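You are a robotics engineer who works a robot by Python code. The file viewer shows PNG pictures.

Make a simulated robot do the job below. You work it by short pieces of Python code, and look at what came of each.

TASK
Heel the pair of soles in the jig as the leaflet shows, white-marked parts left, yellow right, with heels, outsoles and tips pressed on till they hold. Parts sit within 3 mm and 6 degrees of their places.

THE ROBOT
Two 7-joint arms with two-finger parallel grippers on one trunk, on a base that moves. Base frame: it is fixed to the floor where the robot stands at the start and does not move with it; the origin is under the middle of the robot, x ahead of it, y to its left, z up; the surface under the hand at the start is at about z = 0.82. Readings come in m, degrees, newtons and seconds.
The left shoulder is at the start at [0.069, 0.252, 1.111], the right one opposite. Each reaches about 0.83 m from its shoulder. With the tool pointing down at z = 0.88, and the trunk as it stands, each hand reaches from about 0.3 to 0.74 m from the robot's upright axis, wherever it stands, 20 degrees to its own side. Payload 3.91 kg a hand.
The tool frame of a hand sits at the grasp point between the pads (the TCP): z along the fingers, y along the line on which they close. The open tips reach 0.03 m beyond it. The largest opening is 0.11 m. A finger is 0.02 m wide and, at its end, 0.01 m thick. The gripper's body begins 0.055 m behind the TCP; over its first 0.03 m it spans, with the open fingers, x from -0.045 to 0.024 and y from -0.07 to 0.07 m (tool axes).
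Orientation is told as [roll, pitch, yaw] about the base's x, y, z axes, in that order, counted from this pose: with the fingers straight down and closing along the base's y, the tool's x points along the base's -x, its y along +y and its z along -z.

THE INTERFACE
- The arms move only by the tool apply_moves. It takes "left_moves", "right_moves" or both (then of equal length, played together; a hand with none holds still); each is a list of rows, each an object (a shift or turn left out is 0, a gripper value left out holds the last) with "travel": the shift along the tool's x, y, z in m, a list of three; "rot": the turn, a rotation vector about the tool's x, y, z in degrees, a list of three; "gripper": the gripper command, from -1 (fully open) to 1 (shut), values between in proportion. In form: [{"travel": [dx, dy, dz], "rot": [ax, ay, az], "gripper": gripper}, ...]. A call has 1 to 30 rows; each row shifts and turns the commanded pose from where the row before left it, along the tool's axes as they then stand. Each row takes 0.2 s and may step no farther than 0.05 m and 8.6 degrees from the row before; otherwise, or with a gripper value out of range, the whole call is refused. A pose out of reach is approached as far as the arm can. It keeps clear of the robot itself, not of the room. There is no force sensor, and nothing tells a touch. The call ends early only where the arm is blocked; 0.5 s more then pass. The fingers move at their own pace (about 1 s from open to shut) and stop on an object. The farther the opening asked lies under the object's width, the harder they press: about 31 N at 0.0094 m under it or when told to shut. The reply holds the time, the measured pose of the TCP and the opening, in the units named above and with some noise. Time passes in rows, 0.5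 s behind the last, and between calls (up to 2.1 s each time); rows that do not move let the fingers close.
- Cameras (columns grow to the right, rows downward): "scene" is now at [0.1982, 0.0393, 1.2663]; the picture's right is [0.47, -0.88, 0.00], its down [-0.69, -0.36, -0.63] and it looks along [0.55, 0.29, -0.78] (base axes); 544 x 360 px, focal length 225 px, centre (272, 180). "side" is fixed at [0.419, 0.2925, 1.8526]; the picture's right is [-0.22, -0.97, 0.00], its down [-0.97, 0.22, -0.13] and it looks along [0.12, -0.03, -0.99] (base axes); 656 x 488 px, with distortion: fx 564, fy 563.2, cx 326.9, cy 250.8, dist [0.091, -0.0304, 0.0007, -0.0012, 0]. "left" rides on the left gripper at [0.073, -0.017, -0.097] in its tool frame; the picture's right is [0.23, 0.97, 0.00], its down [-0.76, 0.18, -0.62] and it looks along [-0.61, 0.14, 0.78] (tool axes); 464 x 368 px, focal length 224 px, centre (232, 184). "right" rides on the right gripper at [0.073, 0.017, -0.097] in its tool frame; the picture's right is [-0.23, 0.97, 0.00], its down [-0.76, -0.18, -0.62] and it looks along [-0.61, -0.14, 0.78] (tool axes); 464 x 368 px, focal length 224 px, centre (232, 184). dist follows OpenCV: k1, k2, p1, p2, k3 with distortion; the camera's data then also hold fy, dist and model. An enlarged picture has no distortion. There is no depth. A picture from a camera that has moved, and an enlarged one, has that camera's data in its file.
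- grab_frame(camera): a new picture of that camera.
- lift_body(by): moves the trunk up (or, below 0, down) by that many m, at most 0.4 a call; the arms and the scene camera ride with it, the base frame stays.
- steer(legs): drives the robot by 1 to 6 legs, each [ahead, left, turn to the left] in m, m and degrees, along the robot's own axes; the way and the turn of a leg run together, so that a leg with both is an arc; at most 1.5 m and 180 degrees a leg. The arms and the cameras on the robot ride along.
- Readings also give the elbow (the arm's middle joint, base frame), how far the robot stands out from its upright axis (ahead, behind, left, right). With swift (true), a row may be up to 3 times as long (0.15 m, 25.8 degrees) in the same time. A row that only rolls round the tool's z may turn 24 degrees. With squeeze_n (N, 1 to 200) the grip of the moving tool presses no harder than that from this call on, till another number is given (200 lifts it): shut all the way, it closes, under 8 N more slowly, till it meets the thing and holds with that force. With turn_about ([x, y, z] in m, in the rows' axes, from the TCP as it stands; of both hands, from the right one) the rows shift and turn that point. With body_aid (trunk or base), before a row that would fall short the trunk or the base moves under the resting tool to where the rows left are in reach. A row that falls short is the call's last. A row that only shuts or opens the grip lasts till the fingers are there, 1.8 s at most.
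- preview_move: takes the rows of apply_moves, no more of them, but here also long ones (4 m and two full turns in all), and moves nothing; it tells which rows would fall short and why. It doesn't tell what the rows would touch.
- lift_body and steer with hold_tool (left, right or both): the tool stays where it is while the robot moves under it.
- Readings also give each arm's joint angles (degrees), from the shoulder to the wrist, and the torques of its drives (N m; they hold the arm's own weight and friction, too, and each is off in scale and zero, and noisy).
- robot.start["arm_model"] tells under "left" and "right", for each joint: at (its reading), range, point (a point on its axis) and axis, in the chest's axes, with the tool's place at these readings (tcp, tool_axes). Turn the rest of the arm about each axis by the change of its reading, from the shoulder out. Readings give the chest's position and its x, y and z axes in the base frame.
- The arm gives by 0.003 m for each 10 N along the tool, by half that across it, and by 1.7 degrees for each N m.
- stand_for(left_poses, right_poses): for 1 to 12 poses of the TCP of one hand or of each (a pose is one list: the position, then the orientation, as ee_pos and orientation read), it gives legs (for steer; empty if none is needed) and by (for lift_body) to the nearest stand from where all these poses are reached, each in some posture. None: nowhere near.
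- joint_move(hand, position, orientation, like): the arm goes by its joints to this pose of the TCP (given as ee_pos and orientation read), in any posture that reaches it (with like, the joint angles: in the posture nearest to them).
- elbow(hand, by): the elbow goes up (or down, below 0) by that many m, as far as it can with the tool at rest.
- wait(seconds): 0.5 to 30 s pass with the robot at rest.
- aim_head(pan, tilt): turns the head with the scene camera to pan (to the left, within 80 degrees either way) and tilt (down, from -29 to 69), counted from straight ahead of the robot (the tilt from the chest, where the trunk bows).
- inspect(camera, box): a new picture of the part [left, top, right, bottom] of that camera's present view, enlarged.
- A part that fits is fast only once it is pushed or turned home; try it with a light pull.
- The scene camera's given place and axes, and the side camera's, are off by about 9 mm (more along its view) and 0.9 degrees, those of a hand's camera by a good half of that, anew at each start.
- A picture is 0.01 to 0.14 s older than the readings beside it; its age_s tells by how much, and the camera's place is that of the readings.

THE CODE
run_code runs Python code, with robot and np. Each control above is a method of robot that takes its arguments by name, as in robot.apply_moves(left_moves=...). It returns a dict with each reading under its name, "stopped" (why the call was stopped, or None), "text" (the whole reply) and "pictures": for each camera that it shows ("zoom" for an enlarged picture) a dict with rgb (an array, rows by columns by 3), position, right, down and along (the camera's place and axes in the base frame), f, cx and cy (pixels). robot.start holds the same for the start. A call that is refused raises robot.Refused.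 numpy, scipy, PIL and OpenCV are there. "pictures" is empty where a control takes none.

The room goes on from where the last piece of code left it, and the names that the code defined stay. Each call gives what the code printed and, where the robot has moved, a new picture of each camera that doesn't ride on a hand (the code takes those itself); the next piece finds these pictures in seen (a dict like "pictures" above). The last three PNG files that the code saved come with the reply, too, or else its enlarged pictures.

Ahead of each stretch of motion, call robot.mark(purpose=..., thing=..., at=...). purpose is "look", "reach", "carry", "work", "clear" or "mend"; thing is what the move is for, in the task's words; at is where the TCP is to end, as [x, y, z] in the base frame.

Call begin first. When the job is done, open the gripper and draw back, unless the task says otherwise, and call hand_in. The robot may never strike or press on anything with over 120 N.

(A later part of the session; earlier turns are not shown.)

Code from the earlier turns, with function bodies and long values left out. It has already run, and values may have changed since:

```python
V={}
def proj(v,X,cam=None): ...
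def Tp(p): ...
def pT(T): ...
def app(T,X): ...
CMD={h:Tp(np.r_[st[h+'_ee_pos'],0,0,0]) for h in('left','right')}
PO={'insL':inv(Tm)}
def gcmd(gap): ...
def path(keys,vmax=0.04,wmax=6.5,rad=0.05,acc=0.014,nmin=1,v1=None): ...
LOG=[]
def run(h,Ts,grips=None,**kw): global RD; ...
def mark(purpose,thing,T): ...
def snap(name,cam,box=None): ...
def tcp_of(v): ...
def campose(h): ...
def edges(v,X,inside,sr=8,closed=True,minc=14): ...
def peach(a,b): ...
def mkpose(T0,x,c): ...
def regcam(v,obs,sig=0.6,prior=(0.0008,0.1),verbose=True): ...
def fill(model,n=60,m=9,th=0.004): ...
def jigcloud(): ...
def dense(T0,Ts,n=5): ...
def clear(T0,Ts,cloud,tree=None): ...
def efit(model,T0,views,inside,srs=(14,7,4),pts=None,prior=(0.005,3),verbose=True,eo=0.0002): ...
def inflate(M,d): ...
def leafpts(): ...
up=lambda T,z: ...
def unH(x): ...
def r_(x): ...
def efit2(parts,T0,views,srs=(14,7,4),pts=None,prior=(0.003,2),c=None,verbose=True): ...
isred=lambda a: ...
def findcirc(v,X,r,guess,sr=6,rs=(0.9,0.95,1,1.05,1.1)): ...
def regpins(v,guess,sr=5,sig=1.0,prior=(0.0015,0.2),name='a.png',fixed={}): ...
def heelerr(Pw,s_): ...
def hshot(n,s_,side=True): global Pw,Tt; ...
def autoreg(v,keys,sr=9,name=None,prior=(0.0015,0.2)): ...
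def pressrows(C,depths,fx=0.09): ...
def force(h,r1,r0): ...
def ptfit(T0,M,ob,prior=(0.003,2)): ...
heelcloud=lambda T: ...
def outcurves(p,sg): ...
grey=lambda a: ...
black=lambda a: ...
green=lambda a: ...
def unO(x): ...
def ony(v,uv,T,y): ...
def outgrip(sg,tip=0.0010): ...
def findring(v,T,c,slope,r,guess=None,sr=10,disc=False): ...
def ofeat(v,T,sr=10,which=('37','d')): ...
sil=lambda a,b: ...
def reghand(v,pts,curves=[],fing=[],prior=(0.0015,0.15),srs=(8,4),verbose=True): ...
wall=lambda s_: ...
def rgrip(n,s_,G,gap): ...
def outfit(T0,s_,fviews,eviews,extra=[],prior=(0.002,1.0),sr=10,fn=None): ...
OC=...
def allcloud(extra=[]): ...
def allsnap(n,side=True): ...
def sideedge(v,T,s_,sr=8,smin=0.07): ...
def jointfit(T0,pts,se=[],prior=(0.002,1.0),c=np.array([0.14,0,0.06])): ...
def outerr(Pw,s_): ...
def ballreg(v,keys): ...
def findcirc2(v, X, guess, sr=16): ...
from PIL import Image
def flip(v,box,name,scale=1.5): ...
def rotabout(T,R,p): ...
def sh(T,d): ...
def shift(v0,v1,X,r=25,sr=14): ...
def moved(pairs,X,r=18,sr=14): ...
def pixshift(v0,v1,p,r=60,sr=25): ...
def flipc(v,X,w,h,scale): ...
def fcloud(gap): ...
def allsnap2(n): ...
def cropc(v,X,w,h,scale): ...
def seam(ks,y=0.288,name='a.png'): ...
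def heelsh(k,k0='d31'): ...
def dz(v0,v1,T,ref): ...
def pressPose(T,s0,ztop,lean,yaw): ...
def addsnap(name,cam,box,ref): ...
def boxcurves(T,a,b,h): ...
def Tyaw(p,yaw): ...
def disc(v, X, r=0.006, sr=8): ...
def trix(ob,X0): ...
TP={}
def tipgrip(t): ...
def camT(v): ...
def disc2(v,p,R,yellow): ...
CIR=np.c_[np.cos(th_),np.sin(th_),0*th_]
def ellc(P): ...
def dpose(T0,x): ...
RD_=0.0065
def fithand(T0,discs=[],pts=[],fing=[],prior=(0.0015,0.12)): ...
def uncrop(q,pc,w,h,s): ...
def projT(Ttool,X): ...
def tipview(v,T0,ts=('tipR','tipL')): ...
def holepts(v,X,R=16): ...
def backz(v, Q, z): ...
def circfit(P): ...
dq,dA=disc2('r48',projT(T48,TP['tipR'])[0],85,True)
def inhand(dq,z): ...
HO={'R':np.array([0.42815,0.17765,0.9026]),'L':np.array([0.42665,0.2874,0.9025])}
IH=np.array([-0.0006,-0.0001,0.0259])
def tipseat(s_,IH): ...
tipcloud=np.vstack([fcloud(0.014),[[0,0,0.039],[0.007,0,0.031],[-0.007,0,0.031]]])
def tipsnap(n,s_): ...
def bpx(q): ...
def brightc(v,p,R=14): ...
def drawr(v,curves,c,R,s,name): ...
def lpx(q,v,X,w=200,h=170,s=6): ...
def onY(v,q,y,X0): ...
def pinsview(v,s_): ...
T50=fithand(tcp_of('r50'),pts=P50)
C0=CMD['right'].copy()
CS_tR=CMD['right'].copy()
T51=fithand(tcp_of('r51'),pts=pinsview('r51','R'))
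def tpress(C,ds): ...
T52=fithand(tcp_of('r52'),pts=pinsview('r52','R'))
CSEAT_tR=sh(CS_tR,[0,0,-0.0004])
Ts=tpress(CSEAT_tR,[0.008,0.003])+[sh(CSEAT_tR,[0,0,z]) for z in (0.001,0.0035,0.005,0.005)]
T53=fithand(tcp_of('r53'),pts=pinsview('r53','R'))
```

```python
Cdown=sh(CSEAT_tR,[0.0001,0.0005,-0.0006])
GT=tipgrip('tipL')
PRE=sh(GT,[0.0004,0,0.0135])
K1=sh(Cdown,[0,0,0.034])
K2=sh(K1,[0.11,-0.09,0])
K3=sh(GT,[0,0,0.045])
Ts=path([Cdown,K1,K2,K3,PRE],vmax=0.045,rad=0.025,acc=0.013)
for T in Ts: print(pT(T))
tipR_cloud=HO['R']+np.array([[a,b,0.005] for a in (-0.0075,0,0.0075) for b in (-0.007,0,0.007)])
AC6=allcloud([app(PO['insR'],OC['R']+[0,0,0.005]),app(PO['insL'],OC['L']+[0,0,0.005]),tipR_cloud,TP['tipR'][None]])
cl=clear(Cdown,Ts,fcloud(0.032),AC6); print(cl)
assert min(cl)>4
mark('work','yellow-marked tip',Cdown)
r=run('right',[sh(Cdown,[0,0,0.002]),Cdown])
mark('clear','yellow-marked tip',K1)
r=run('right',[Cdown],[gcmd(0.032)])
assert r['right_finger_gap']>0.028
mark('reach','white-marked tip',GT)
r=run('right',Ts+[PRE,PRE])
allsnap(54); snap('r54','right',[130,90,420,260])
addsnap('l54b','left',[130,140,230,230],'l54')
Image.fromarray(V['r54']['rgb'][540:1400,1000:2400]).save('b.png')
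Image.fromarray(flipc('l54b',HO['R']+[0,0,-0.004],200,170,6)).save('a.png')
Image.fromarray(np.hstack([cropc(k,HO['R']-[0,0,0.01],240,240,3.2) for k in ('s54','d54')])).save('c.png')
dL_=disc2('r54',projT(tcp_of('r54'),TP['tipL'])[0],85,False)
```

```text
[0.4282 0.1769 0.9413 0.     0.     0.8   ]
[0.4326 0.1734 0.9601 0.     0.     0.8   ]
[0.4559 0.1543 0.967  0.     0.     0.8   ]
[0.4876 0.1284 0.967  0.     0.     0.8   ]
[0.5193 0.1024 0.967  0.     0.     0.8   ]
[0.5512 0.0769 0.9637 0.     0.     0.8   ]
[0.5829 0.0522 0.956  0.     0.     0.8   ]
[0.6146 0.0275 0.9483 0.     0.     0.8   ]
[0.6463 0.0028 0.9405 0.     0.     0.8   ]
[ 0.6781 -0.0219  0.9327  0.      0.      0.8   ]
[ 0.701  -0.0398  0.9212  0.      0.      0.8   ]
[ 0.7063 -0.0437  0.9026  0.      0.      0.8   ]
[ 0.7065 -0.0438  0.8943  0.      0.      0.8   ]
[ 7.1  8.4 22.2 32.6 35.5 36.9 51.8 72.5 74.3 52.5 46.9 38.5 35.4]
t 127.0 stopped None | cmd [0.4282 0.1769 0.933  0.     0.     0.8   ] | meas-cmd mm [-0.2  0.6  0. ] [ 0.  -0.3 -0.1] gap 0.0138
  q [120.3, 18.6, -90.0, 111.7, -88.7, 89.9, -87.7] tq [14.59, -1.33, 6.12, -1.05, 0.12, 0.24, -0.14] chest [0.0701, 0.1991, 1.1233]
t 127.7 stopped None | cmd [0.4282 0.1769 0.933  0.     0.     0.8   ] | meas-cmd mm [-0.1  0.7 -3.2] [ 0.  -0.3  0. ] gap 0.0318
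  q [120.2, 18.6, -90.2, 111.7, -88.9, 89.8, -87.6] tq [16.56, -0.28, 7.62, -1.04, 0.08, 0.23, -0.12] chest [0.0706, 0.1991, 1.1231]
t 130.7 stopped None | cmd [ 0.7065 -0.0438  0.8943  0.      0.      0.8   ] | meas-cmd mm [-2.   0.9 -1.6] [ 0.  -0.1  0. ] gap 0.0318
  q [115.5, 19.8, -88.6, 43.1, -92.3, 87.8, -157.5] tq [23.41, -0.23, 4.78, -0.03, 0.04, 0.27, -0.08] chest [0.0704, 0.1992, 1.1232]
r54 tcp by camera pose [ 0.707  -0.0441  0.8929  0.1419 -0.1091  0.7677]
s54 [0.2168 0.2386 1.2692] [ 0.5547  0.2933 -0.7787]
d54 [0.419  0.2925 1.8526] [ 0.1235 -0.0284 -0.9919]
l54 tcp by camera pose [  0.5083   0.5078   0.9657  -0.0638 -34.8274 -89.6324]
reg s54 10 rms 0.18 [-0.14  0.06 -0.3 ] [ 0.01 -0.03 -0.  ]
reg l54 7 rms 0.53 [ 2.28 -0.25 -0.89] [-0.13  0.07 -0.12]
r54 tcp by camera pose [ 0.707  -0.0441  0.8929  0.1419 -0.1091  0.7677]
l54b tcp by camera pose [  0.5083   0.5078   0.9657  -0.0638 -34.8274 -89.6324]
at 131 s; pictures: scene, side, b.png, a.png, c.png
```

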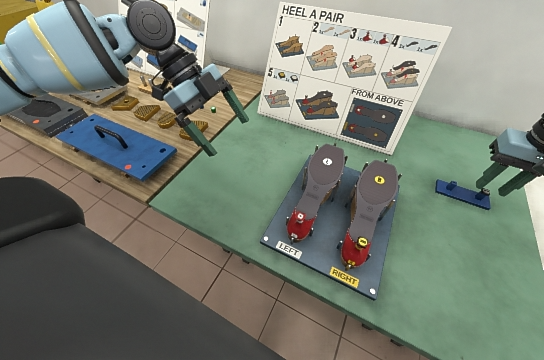

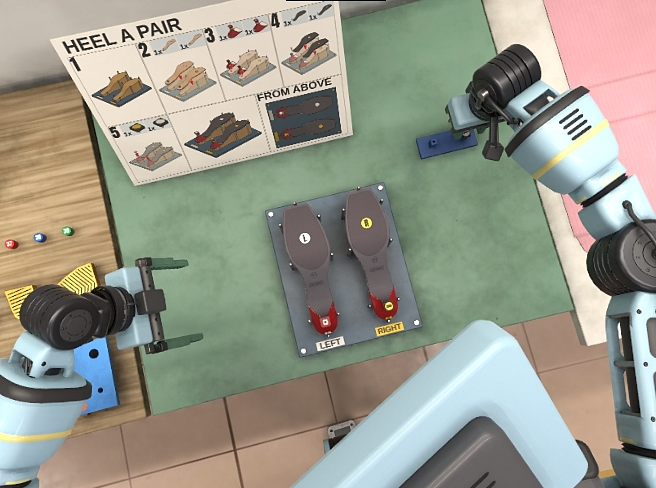

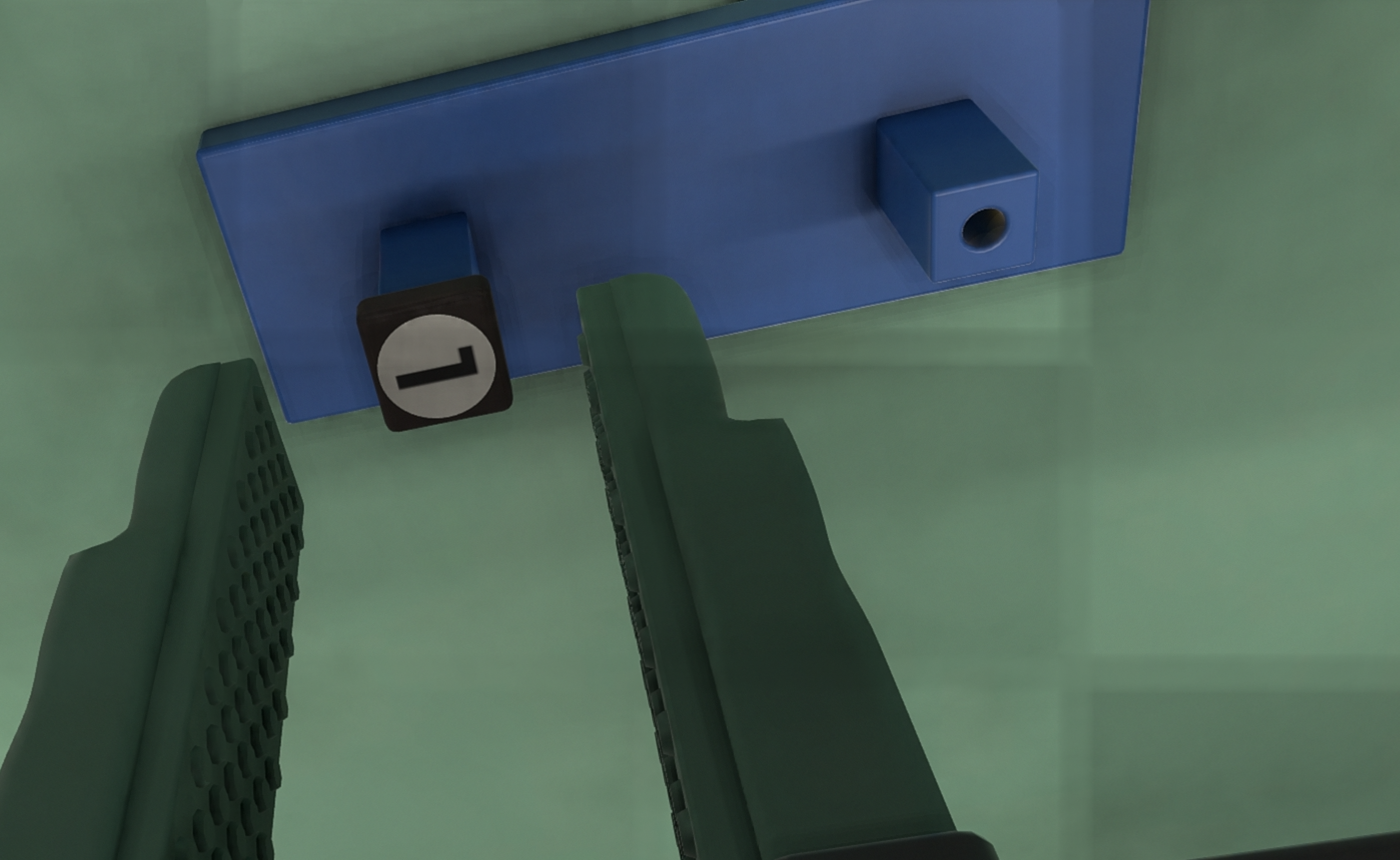

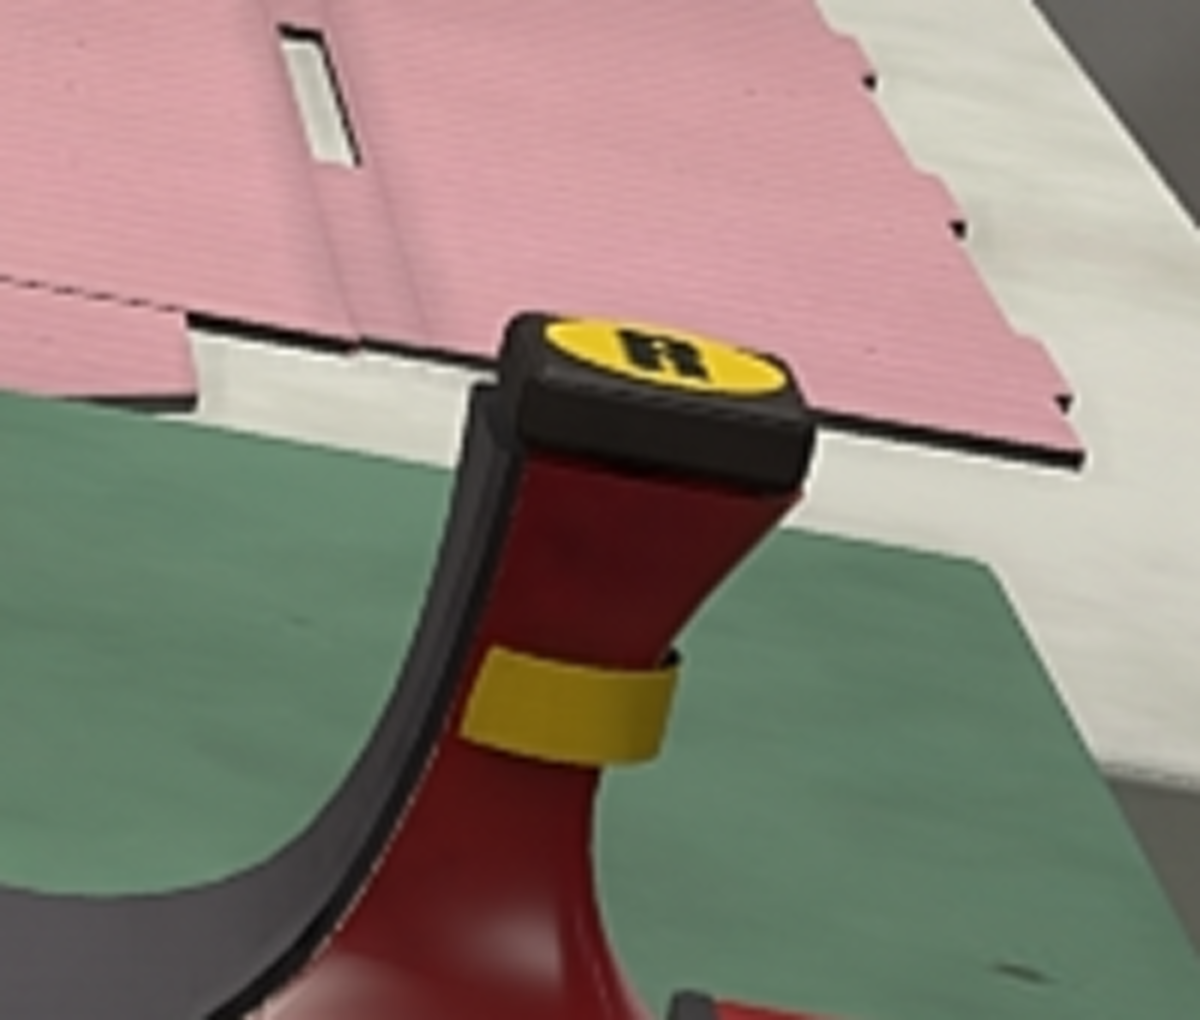

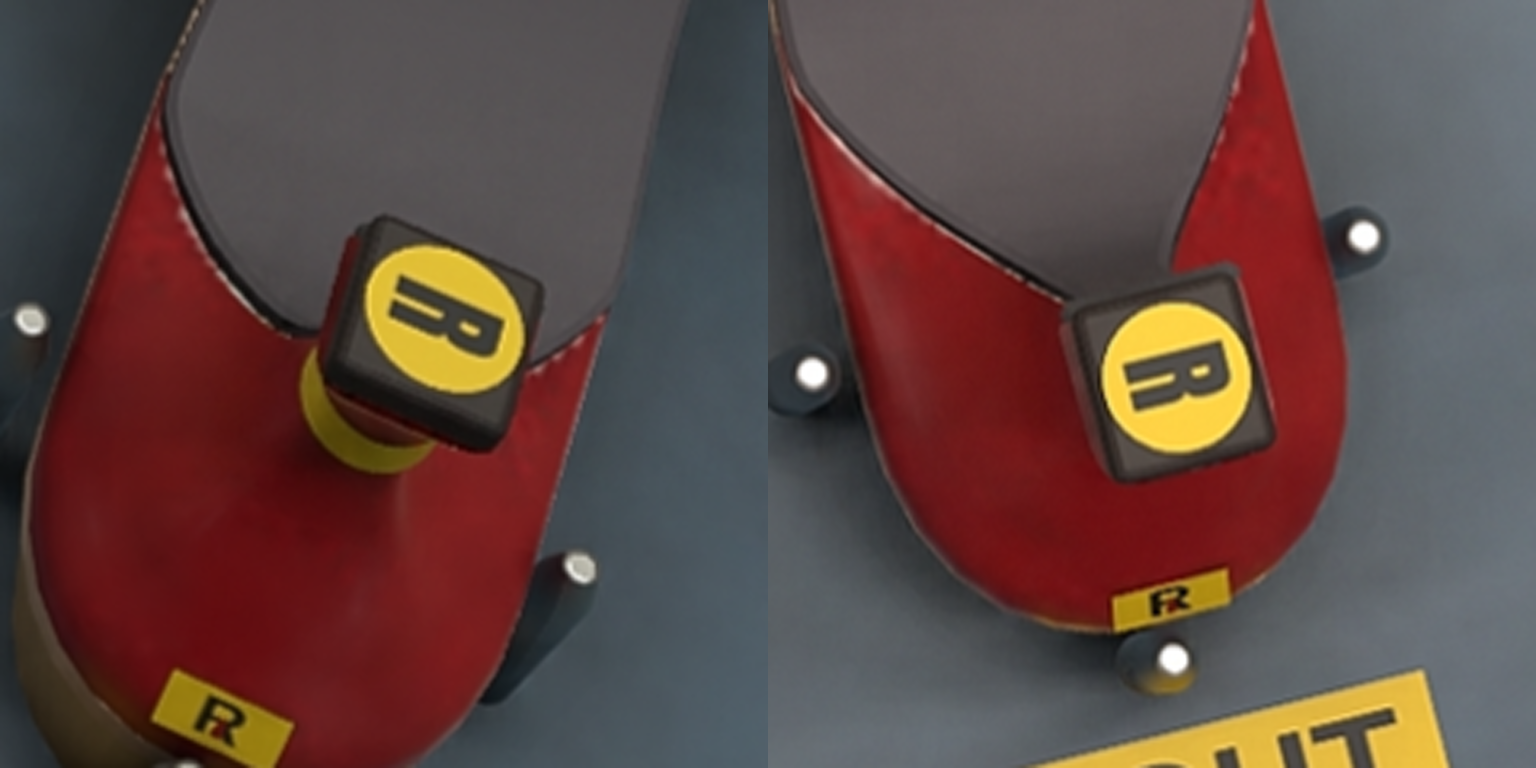

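```python
p=proj('s54',TP['tipL'][None])[0]/6; addsnap('s54t','scene',[int(p[0])-42,int(p[1])-30,int(p[0])+42,int(p[1])+26],'s54')
Image.fromarray(cropc('s54t',TP['tipL']+[0,0,0.005],300,260,4)).save('c.png')
print(dL_)
post=TP['tipR']-[0,0,0.005]
T54=fithand(tcp_of('r54'),[(TP['tipL'],dL_)],pts=[(post,np.array([1985.,768.3]))])
print(pT(CMD['right']),pT(GT))
```

```text
s54t [0.2168 0.2386 1.2692] [ 0.5547  0.2933 -0.7787]
(array([1436.1052,  905.7287]), 9579.75)
res [-0.1  0.  -0.1  0.1 -0.1 -1.  -0.1  0.1  0.   0.1  0.1]
tcp [ 0.7055 -0.0443  0.893   0.1433 -0.1015  0.776 ]
[ 0.7065 -0.0438  0.8943  0.      0.      0.8   ] [ 0.7061 -0.0438  0.8808  0.      0.      0.8   ]
at 131 s; pictures: c.png
```

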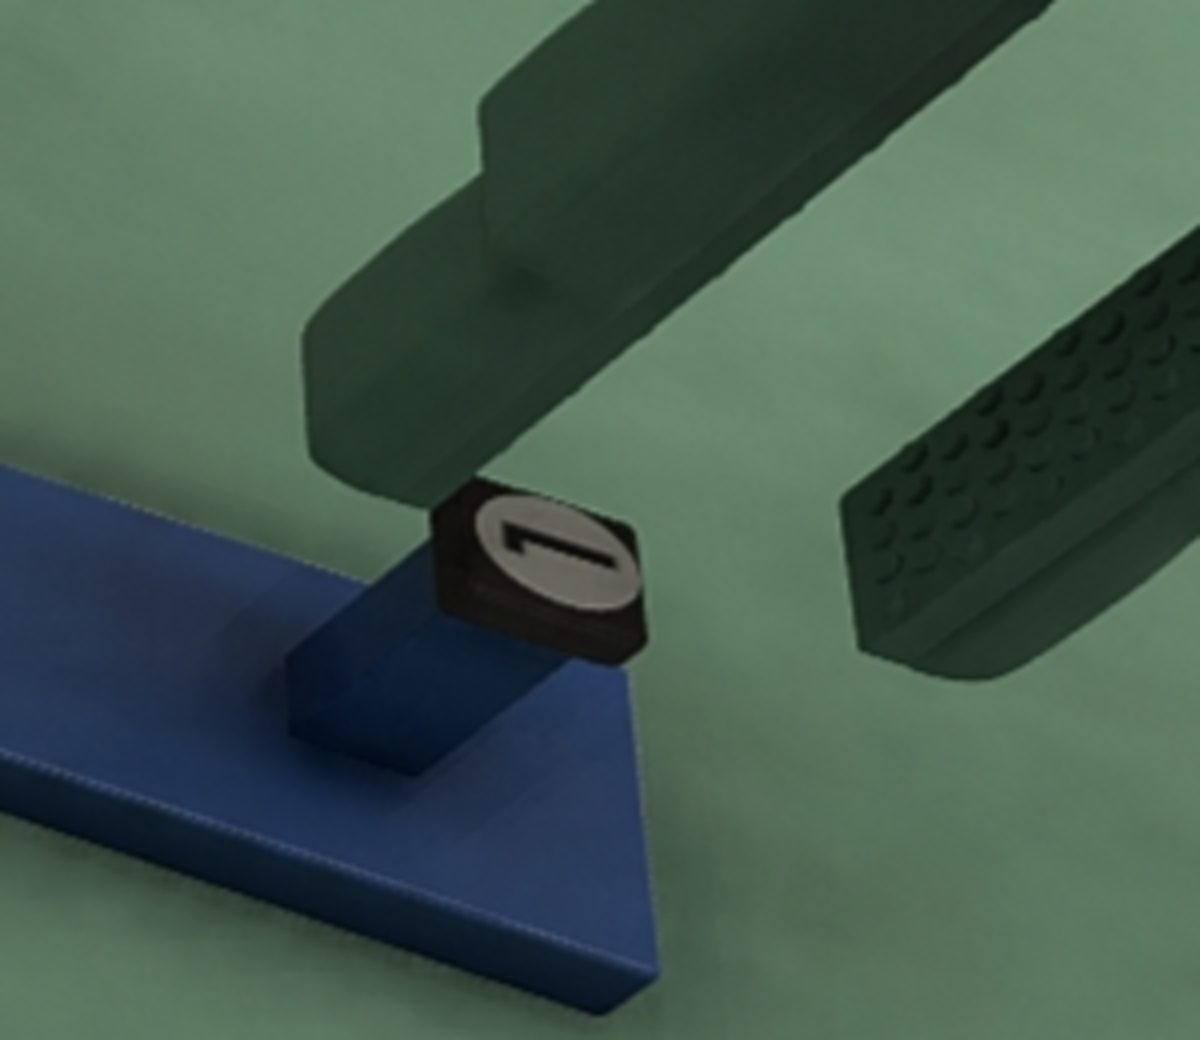

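```python
GTc=Tp([0.7069,-0.0439,0.8815,-0.05,0.05,0.8])
Ts=path([CMD['right'],GTc],vmax=0.007,acc=0.005)
r=run('right',Ts+[GTc])
r=run('right',[GTc],[1.0])
allsnap(55); snap('r55','right',[130,90,420,260])
dq,dA=disc2('r55',projT(tcp_of('r55'),TP['tipL'])[0],85,False); print(dq,dA)
sq=pixshift('r54','r55',(1985.,768.3),45,90); print(sq)
T55=fithand(tcp_of('r55'),[(TP['tipL'],(dq,dA))],pts=[(post,np.array([1985.,768.3])+sq[:2])])
Image.fromarray(V['r55']['rgb'][640:1300,1100:2200]).resize((1540,924),Image.BICUBIC).save('b.png')
p=proj('s55',TP['tipL'][None])[0]/6; addsnap('s55t','scene',[int(p[0])-42,int(p[1])-30,int(p[0])+42,int(p[1])+26],'s55')
Image.fromarray(cropc('s55t',TP['tipL'],200,160,5)).save('c.png')
```

```text
t 131.7 stopped None | cmd [ 0.7069 -0.0439  0.8815 -0.05    0.05    0.8   ] | meas-cmd mm [-1.5  0.7 -1.2] [ 0.05 -0.15  0.  ] gap 0.0318
  q [114.3, 19.3, -88.8, 42.1, -92.6, 86.6, -158.0] tq [23.04, 0.23, 4.86, -0.01, 0.01, 0.22, -0.12] chest [0.0704, 0.1991, 1.1232]
t 132.5 stopped None | cmd [ 0.7069 -0.0439  0.8815 -0.05    0.05    0.8   ] | meas-cmd mm [-1.5  0.7 -1.2] [ 0.15 -0.05 -0.2 ] gap 0.0138
  q [114.3, 19.3, -88.8, 42.1, -92.6, 86.6, -158.0] tq [22.57, -1.15, 5.18, -0.58, 0.06, 0.34, -0.11] chest [0.0704, 0.1992, 1.1232]
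r55 tcp by camera pose [ 0.7055 -0.0438  0.8806  0.1019 -0.0867  0.718 ]
s55 [0.2169 0.2385 1.2692] [ 0.5547  0.2934 -0.7786]
d55 [0.419  0.2925 1.8526] [ 0.1235 -0.0284 -0.9919]
l55 tcp by camera pose [  0.5083   0.5077   0.9656  -0.0739 -34.8213 -89.6202]
reg s55 10 rms 0.19 [-0.29  0.15 -0.24] [ 0.01 -0.03  0.  ]
reg l55 7 rms 0.73 [ 2.   -0.01 -0.98] [-0.14  0.05 -0.1 ]
r55 tcp by camera pose [ 0.7055 -0.0438  0.8806  0.1019 -0.0867  0.718 ]
[1421.3854  948.6169] 5201.8125
[43.16 46.14  0.93]
res [  8.5   3.3  42.1 -10.2  -2.4   0.6   0.6   1.1  -7.6  -3.9   2. ]
tcp [ 0.7063 -0.0429  0.8822 -0.8171 -0.5407  0.9627]
s55t [0.2169 0.2385 1.2692] [ 0.5547  0.2934 -0.7786]
at 133 s; pictures: scene, side, b.png, c.png
```

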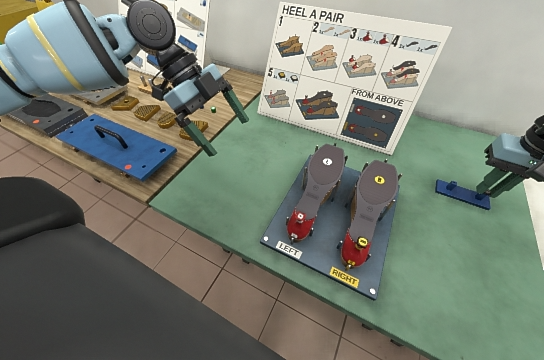

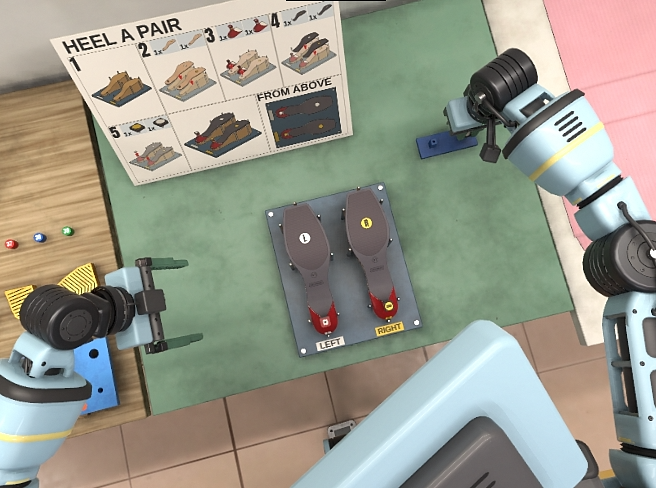

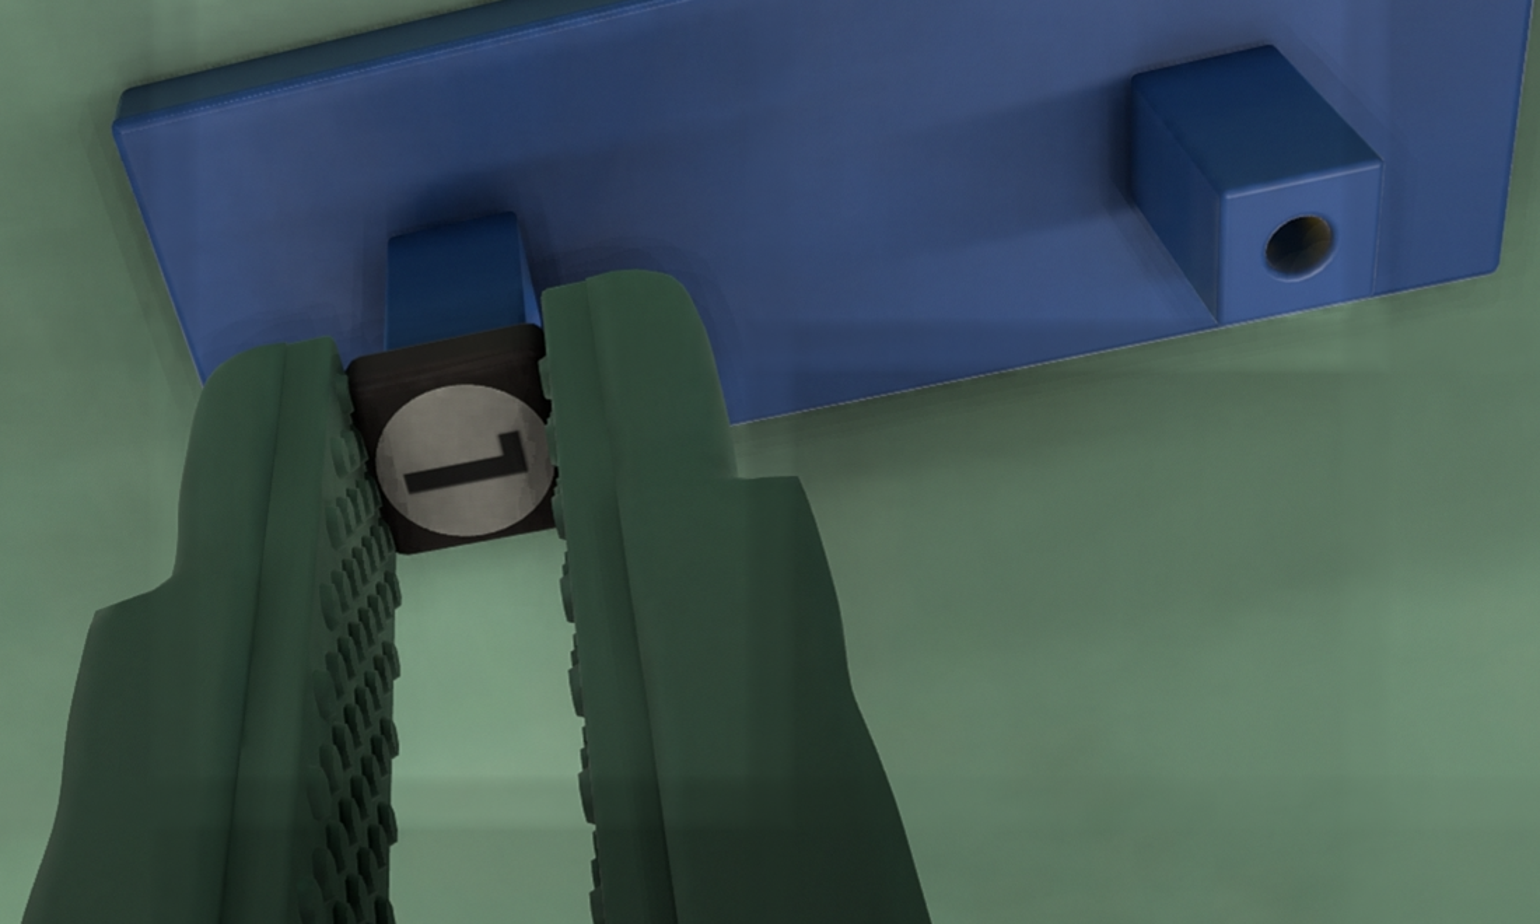

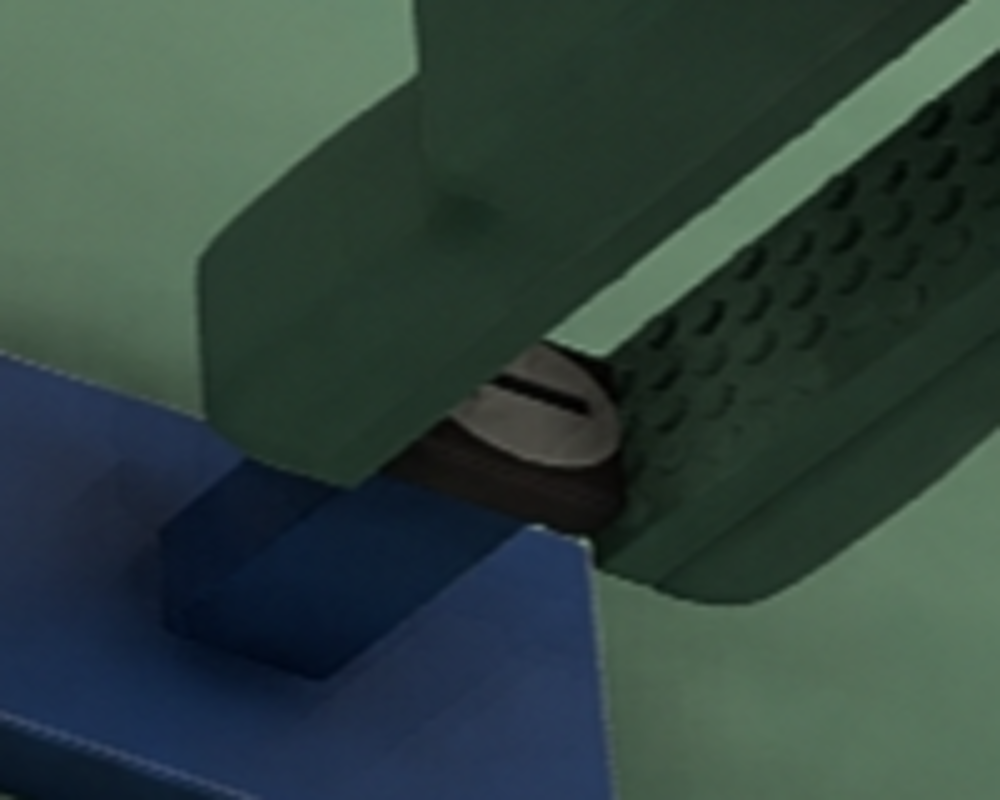

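```python
dq=np.array([1432.9,968.6])
T55=fithand(tcp_of('r55'),pts=[(TP['tipL'],dq),(post,np.array([1985.,768.3])+sq[:2])])
for v in ['d55','s55']:
    print(v,np.round(circfit(backz(v,holepts(v,HO['L']),0.9025))[0]*1e3,2))
ST=Tp([HO['L'][0]+0.0001,HO['L'][1]-0.0012,0.9333,0,0,0.8])
HOV=sh(ST,[0,0,0.0142])
C0=CMD['right'].copy()
L1=[sh(C0,[0,0,z]) for z in (0.003,0.008,0.016)]
K1=sh(C0,[0,0,0.045])
K2=sh(HOV,[0.14,-0.165,0.024])
K3=sh(HOV,[0,0,0.024])
Ts=L1+path([L1[-1],K1,K2,K3,HOV],vmax=0.047,rad=0.02,acc=0.013)
cl=clear(C0,Ts,tipcloud,AC6); print(cl); print([pT(T)[:3] for T in Ts[-4:]])
assert min(cl[:-2])>12
mark('carry','white-marked tip',ST)
r=run('right',Ts+[HOV,HOV])
def tipsnap(n,s_):
    allsnap(n); snap('r%d'%n,'right',[110,20,400,210])
    addsnap('l%db'%n,'left',[120,125,230,230],'l%d'%n)
    Image.fromarray(V['r%d'%n]['rgb'][400:1200,950:1950]).resize((1400,1120),Image.BICUBIC).save('b.png')
    Image.fromarray(flipc('l%db'%n,HO[s_]+[0,0,0.008],200,170,6)).save('a.png')
tipsnap(56,'L')
print(pixshift('r55','r56',dq,40,15))
T56=fithand(tcp_of('r56'),pts=pinsview('r56','L'))
drawr('r56',[projT(T56,HO['L']+0.00187*CIR)[::3],projT(T56,app(T56,np.array([[IH[0],IH[1],z] for z in np.arange(0.026,0.05,0.001)]))),projT(T56,app(T56,IH+RD_*CIR[::3]))],projT(T56,HO['L'])[0]+[0,30],110,5,'c.png')
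```

```text
res [-0.2 -1.5  0.2  1.4  0.7 -0.  -0.9  0.9 -0.1 -1.6]
tcp [ 0.7065 -0.0438  0.8793  0.2104 -0.1055  0.5245]
d55 [426.69 287.42   1.9 ]
s55 [426.58 287.49   1.85]
[41.1 42.6 43.7 45.6 49.  51.8 55.3 76.3 48.2 34.6 26.6 28.2 40.2 36.3 22.7 10.   6.5]
[array([0.4563, 0.2513, 0.9715]), array([0.4351, 0.2764, 0.9707]), array([0.4269, 0.286 , 0.956 ]), array([0.4267, 0.2862, 0.9475])]
t 136.4 stopped None | cmd [0.4268 0.2862 0.9475 0.     0.     0.8   ] | meas-cmd mm [-0.6  2.5 -1.2] [ 0.1 -0.1  0. ] gap 0.0138
  q [122.2, -0.3, -88.8, 94.4, -86.8, 90.9, -86.0] tq [17.39, 0.44, 8.0, -0.82, 0.13, 0.3, -0.16] chest [0.0716, 0.2001, 1.1197]
r56 tcp by camera pose [ 0.4259  0.2874  0.9461  0.0322 -0.0863  0.7198]
s56 [0.2181 0.2386 1.2651] [ 0.5547  0.2934 -0.7786]
d56 [0.419  0.2925 1.8526] [ 0.1235 -0.0284 -0.9919]
l56 tcp by camera pose [  0.5083   0.5077   0.9656  -0.0716 -34.8217 -89.6277]
reg s56 6 rms 0.23 [-0.06  0.02 -0.32] [ 0.   -0.02  0.01]
reg l56 8 rms 0.68 [ 1.88 -0.06 -1.02] [-0.14  0.05 -0.08]
r56 tcp by camera pose [ 0.4259  0.2874  0.9461  0.0322 -0.0863  0.7198]
l56b tcp by camera pose [  0.5083   0.5077   0.9656  -0.0716 -34.8217 -89.6277]
[-0.21  0.11  0.92]
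res [ 0.5  1.1  0.2 -1.3 -0.8  0.1  0.5 -0.2 -0.6 -0.3  0.   0.3]
tcp [ 0.4266  0.287   0.9452  0.0019 -0.0849  0.7563]
at 136 s; pictures: scene, side, b.png, a.png, c.png
```

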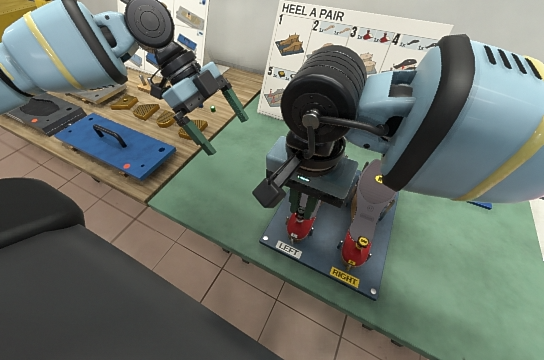

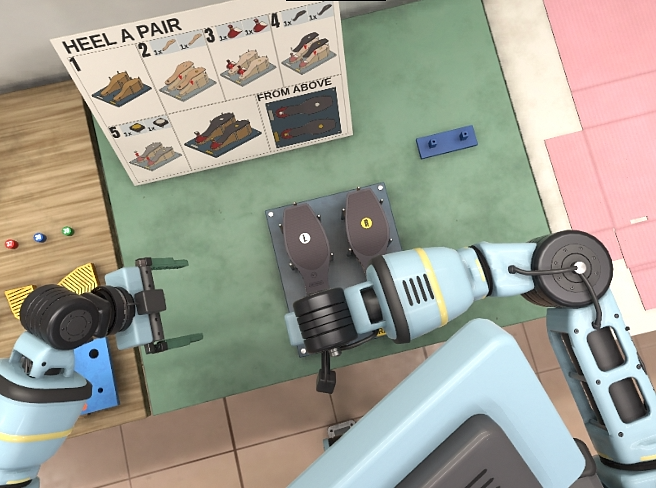

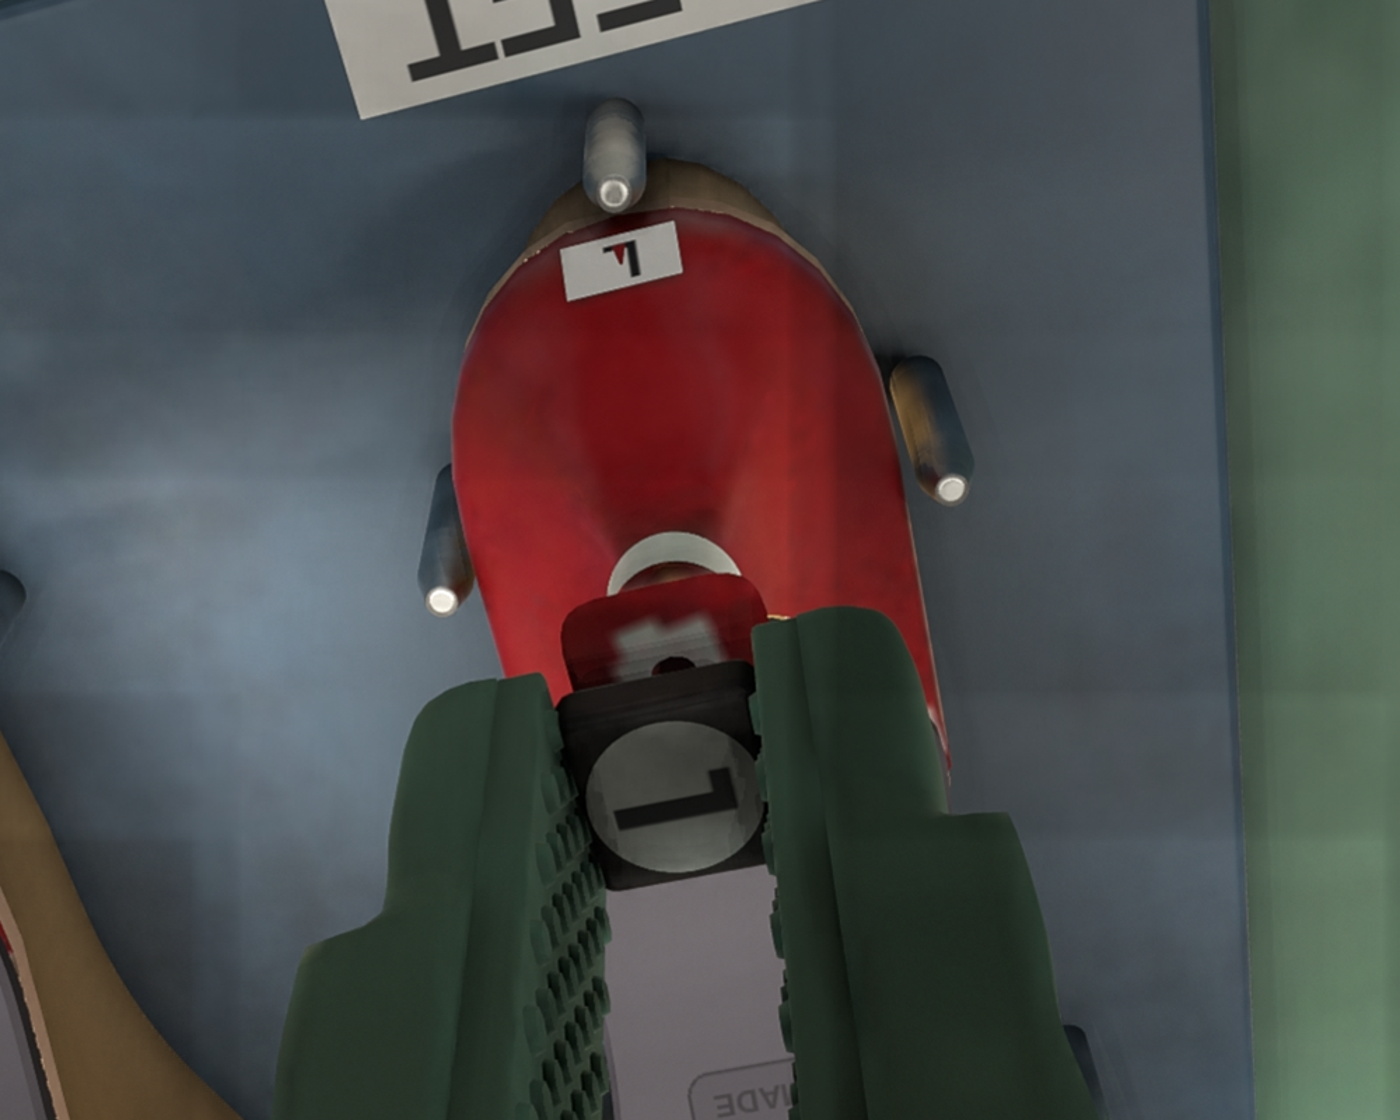

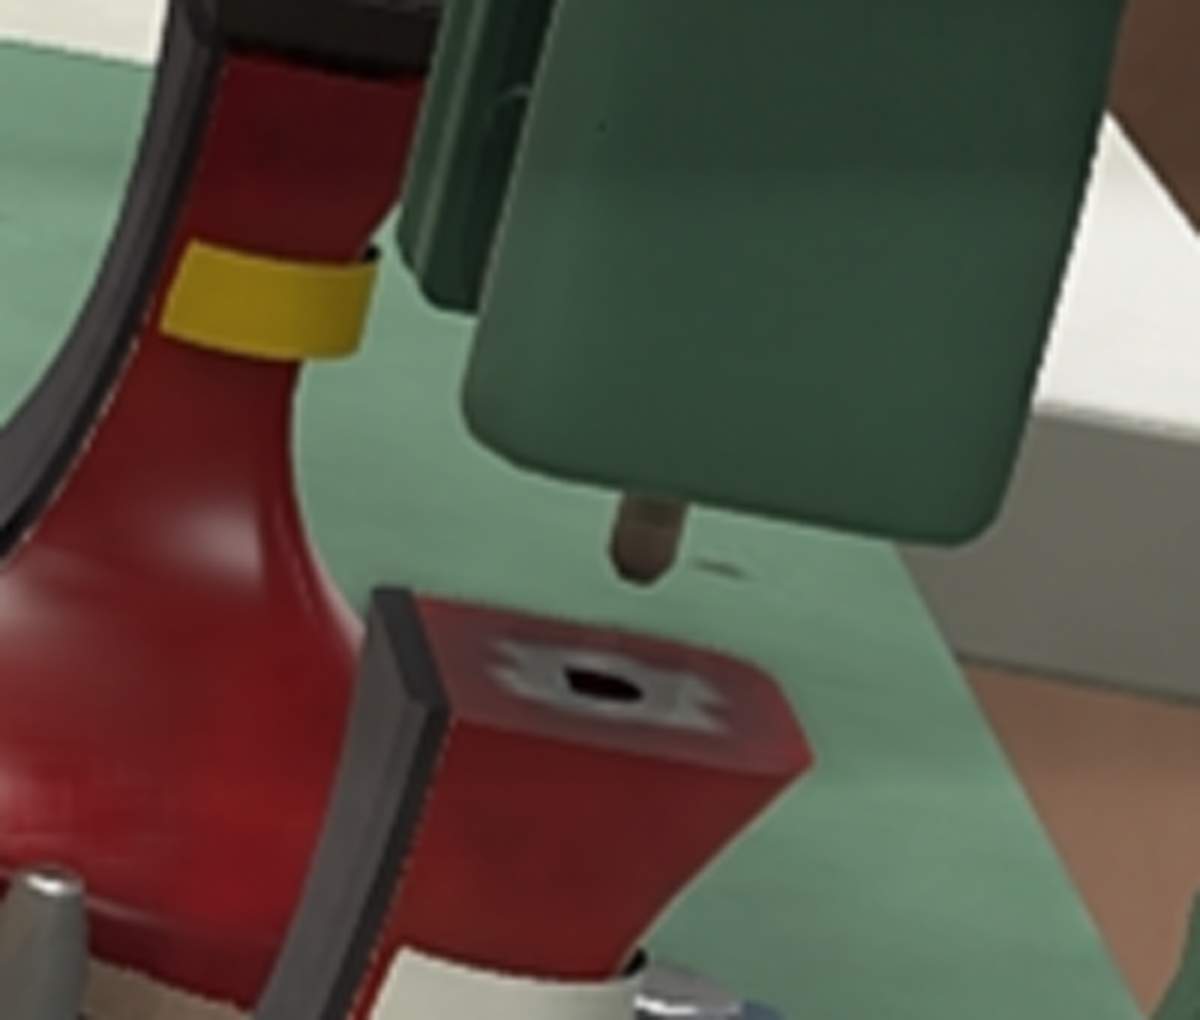

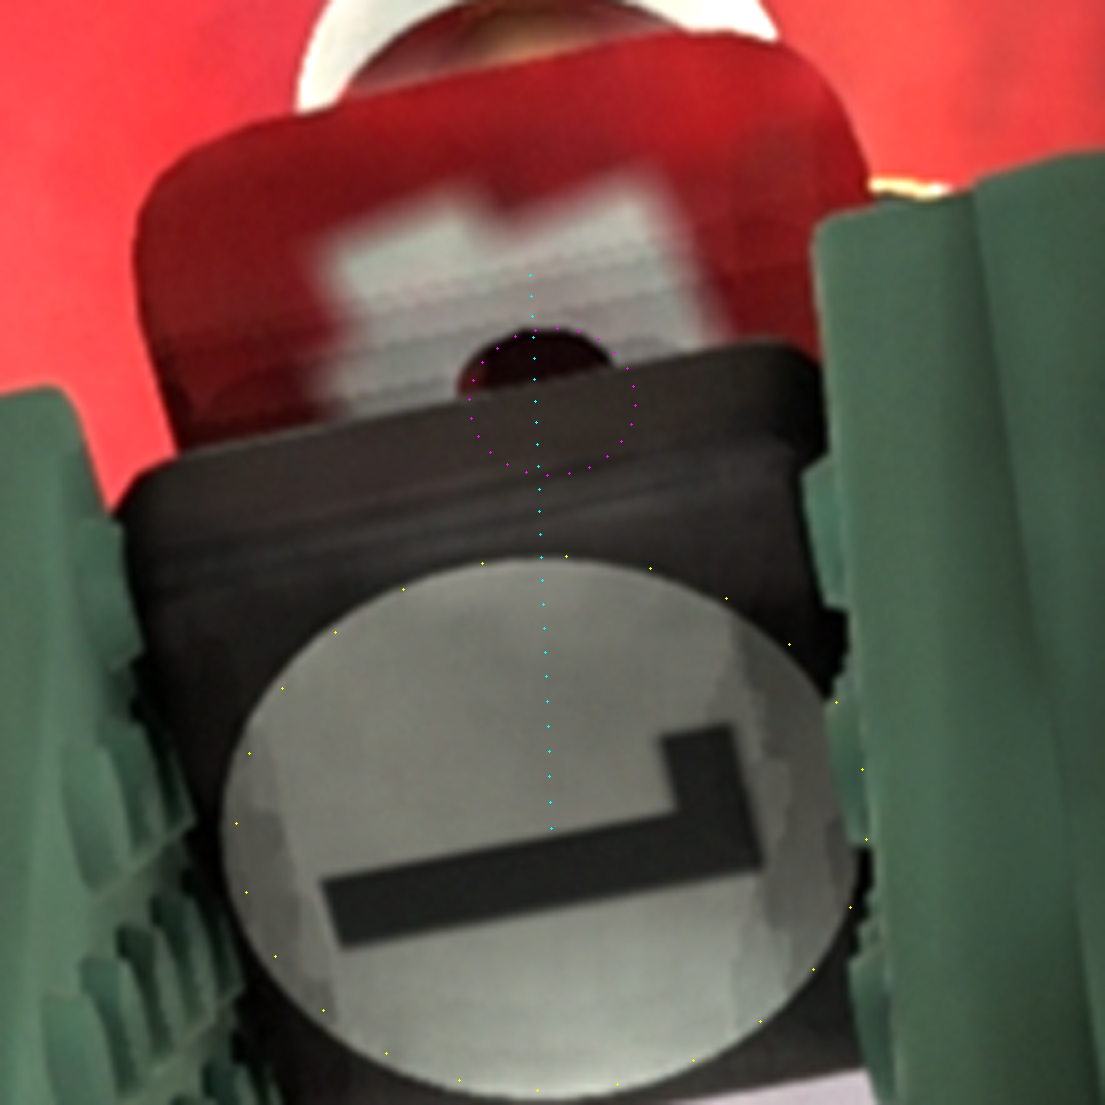

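```python
C0=CMD['right'].copy()
C1=sh(C0,[0.0005,0.0003,0])
Ts=[sh(C0,[0.0004,0.0002,-0.0018]),sh(C1,[0,0,-0.004]),sh(C1,[0,0,-0.0065]),sh(C1,[0,0,-0.009]),sh(C1,[0,0,-0.0105])]
r=run('right',Ts)
print(force('right',LOG[-1][2],LOG[-2][2]))
tipsnap(57,'L')
T57=fithand(tcp_of('r57'),pts=pinsview('r57','L'))
print('moved',np.round((T57[:3,3]-T56[:3,3])*1e3,2), pixshift('r56','r57',dq,40,15))
```

```text
t 137.6 stopped None | cmd [0.4272 0.2865 0.937  0.     0.     0.8   ] | meas-cmd mm [-0.8  0.6  1.8] [ 0.2 -0.2 -0.1] gap 0.0138
  q [121.6, -0.3, -89.3, 94.4, -87.5, 90.3, -86.1] tq [14.37, -1.25, 5.08, -0.76, 0.02, 0.14, -0.13] chest [0.0712, 0.1999, 1.1198]
(array([-0.3385,  3.153 , -9.5946]), array([ 0.3372,  0.0153,  0.3388, -0.0138, -0.0004, -0.0006,  0.    ]), array([-3.02, -1.69, -2.92,  0.06, -0.11, -0.16,  0.03]))
r57 tcp by camera pose [ 0.4264  0.2874  0.9394  0.1674 -0.1079  0.7681]
s57 [0.2177 0.2384 1.2653] [ 0.555   0.2935 -0.7784]
d57 [0.419  0.2925 1.8526] [ 0.1235 -0.0284 -0.9919]
l57 tcp by camera pose [  0.5091   0.5071   0.9643  -0.0616 -34.7281 -89.6823]
reg s57 6 rms 0.21 [-0.05  0.09 -0.32] [ 0.01 -0.01  0.01]
reg l57 8 rms 0.69 [0.96 0.57 0.26] [-0.24  0.06 -0.05]
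r57 tcp by camera pose [ 0.4264  0.2874  0.9394  0.1674 -0.1079  0.7681]
l57b tcp by camera pose [  0.5091   0.5071   0.9643  -0.0616 -34.7281 -89.6823]
res [ 0.6  1.   0.2 -1.2 -0.9  0.2  0.5 -0.4 -0.2 -0.3  0.   0.2]
tcp [ 0.4271  0.2868  0.939   0.1347 -0.1073  0.7939]
moved [ 0.56 -0.17 -6.19] [0.09 0.01 0.99]
at 138 s; pictures: scene, side, b.png, a.png
```

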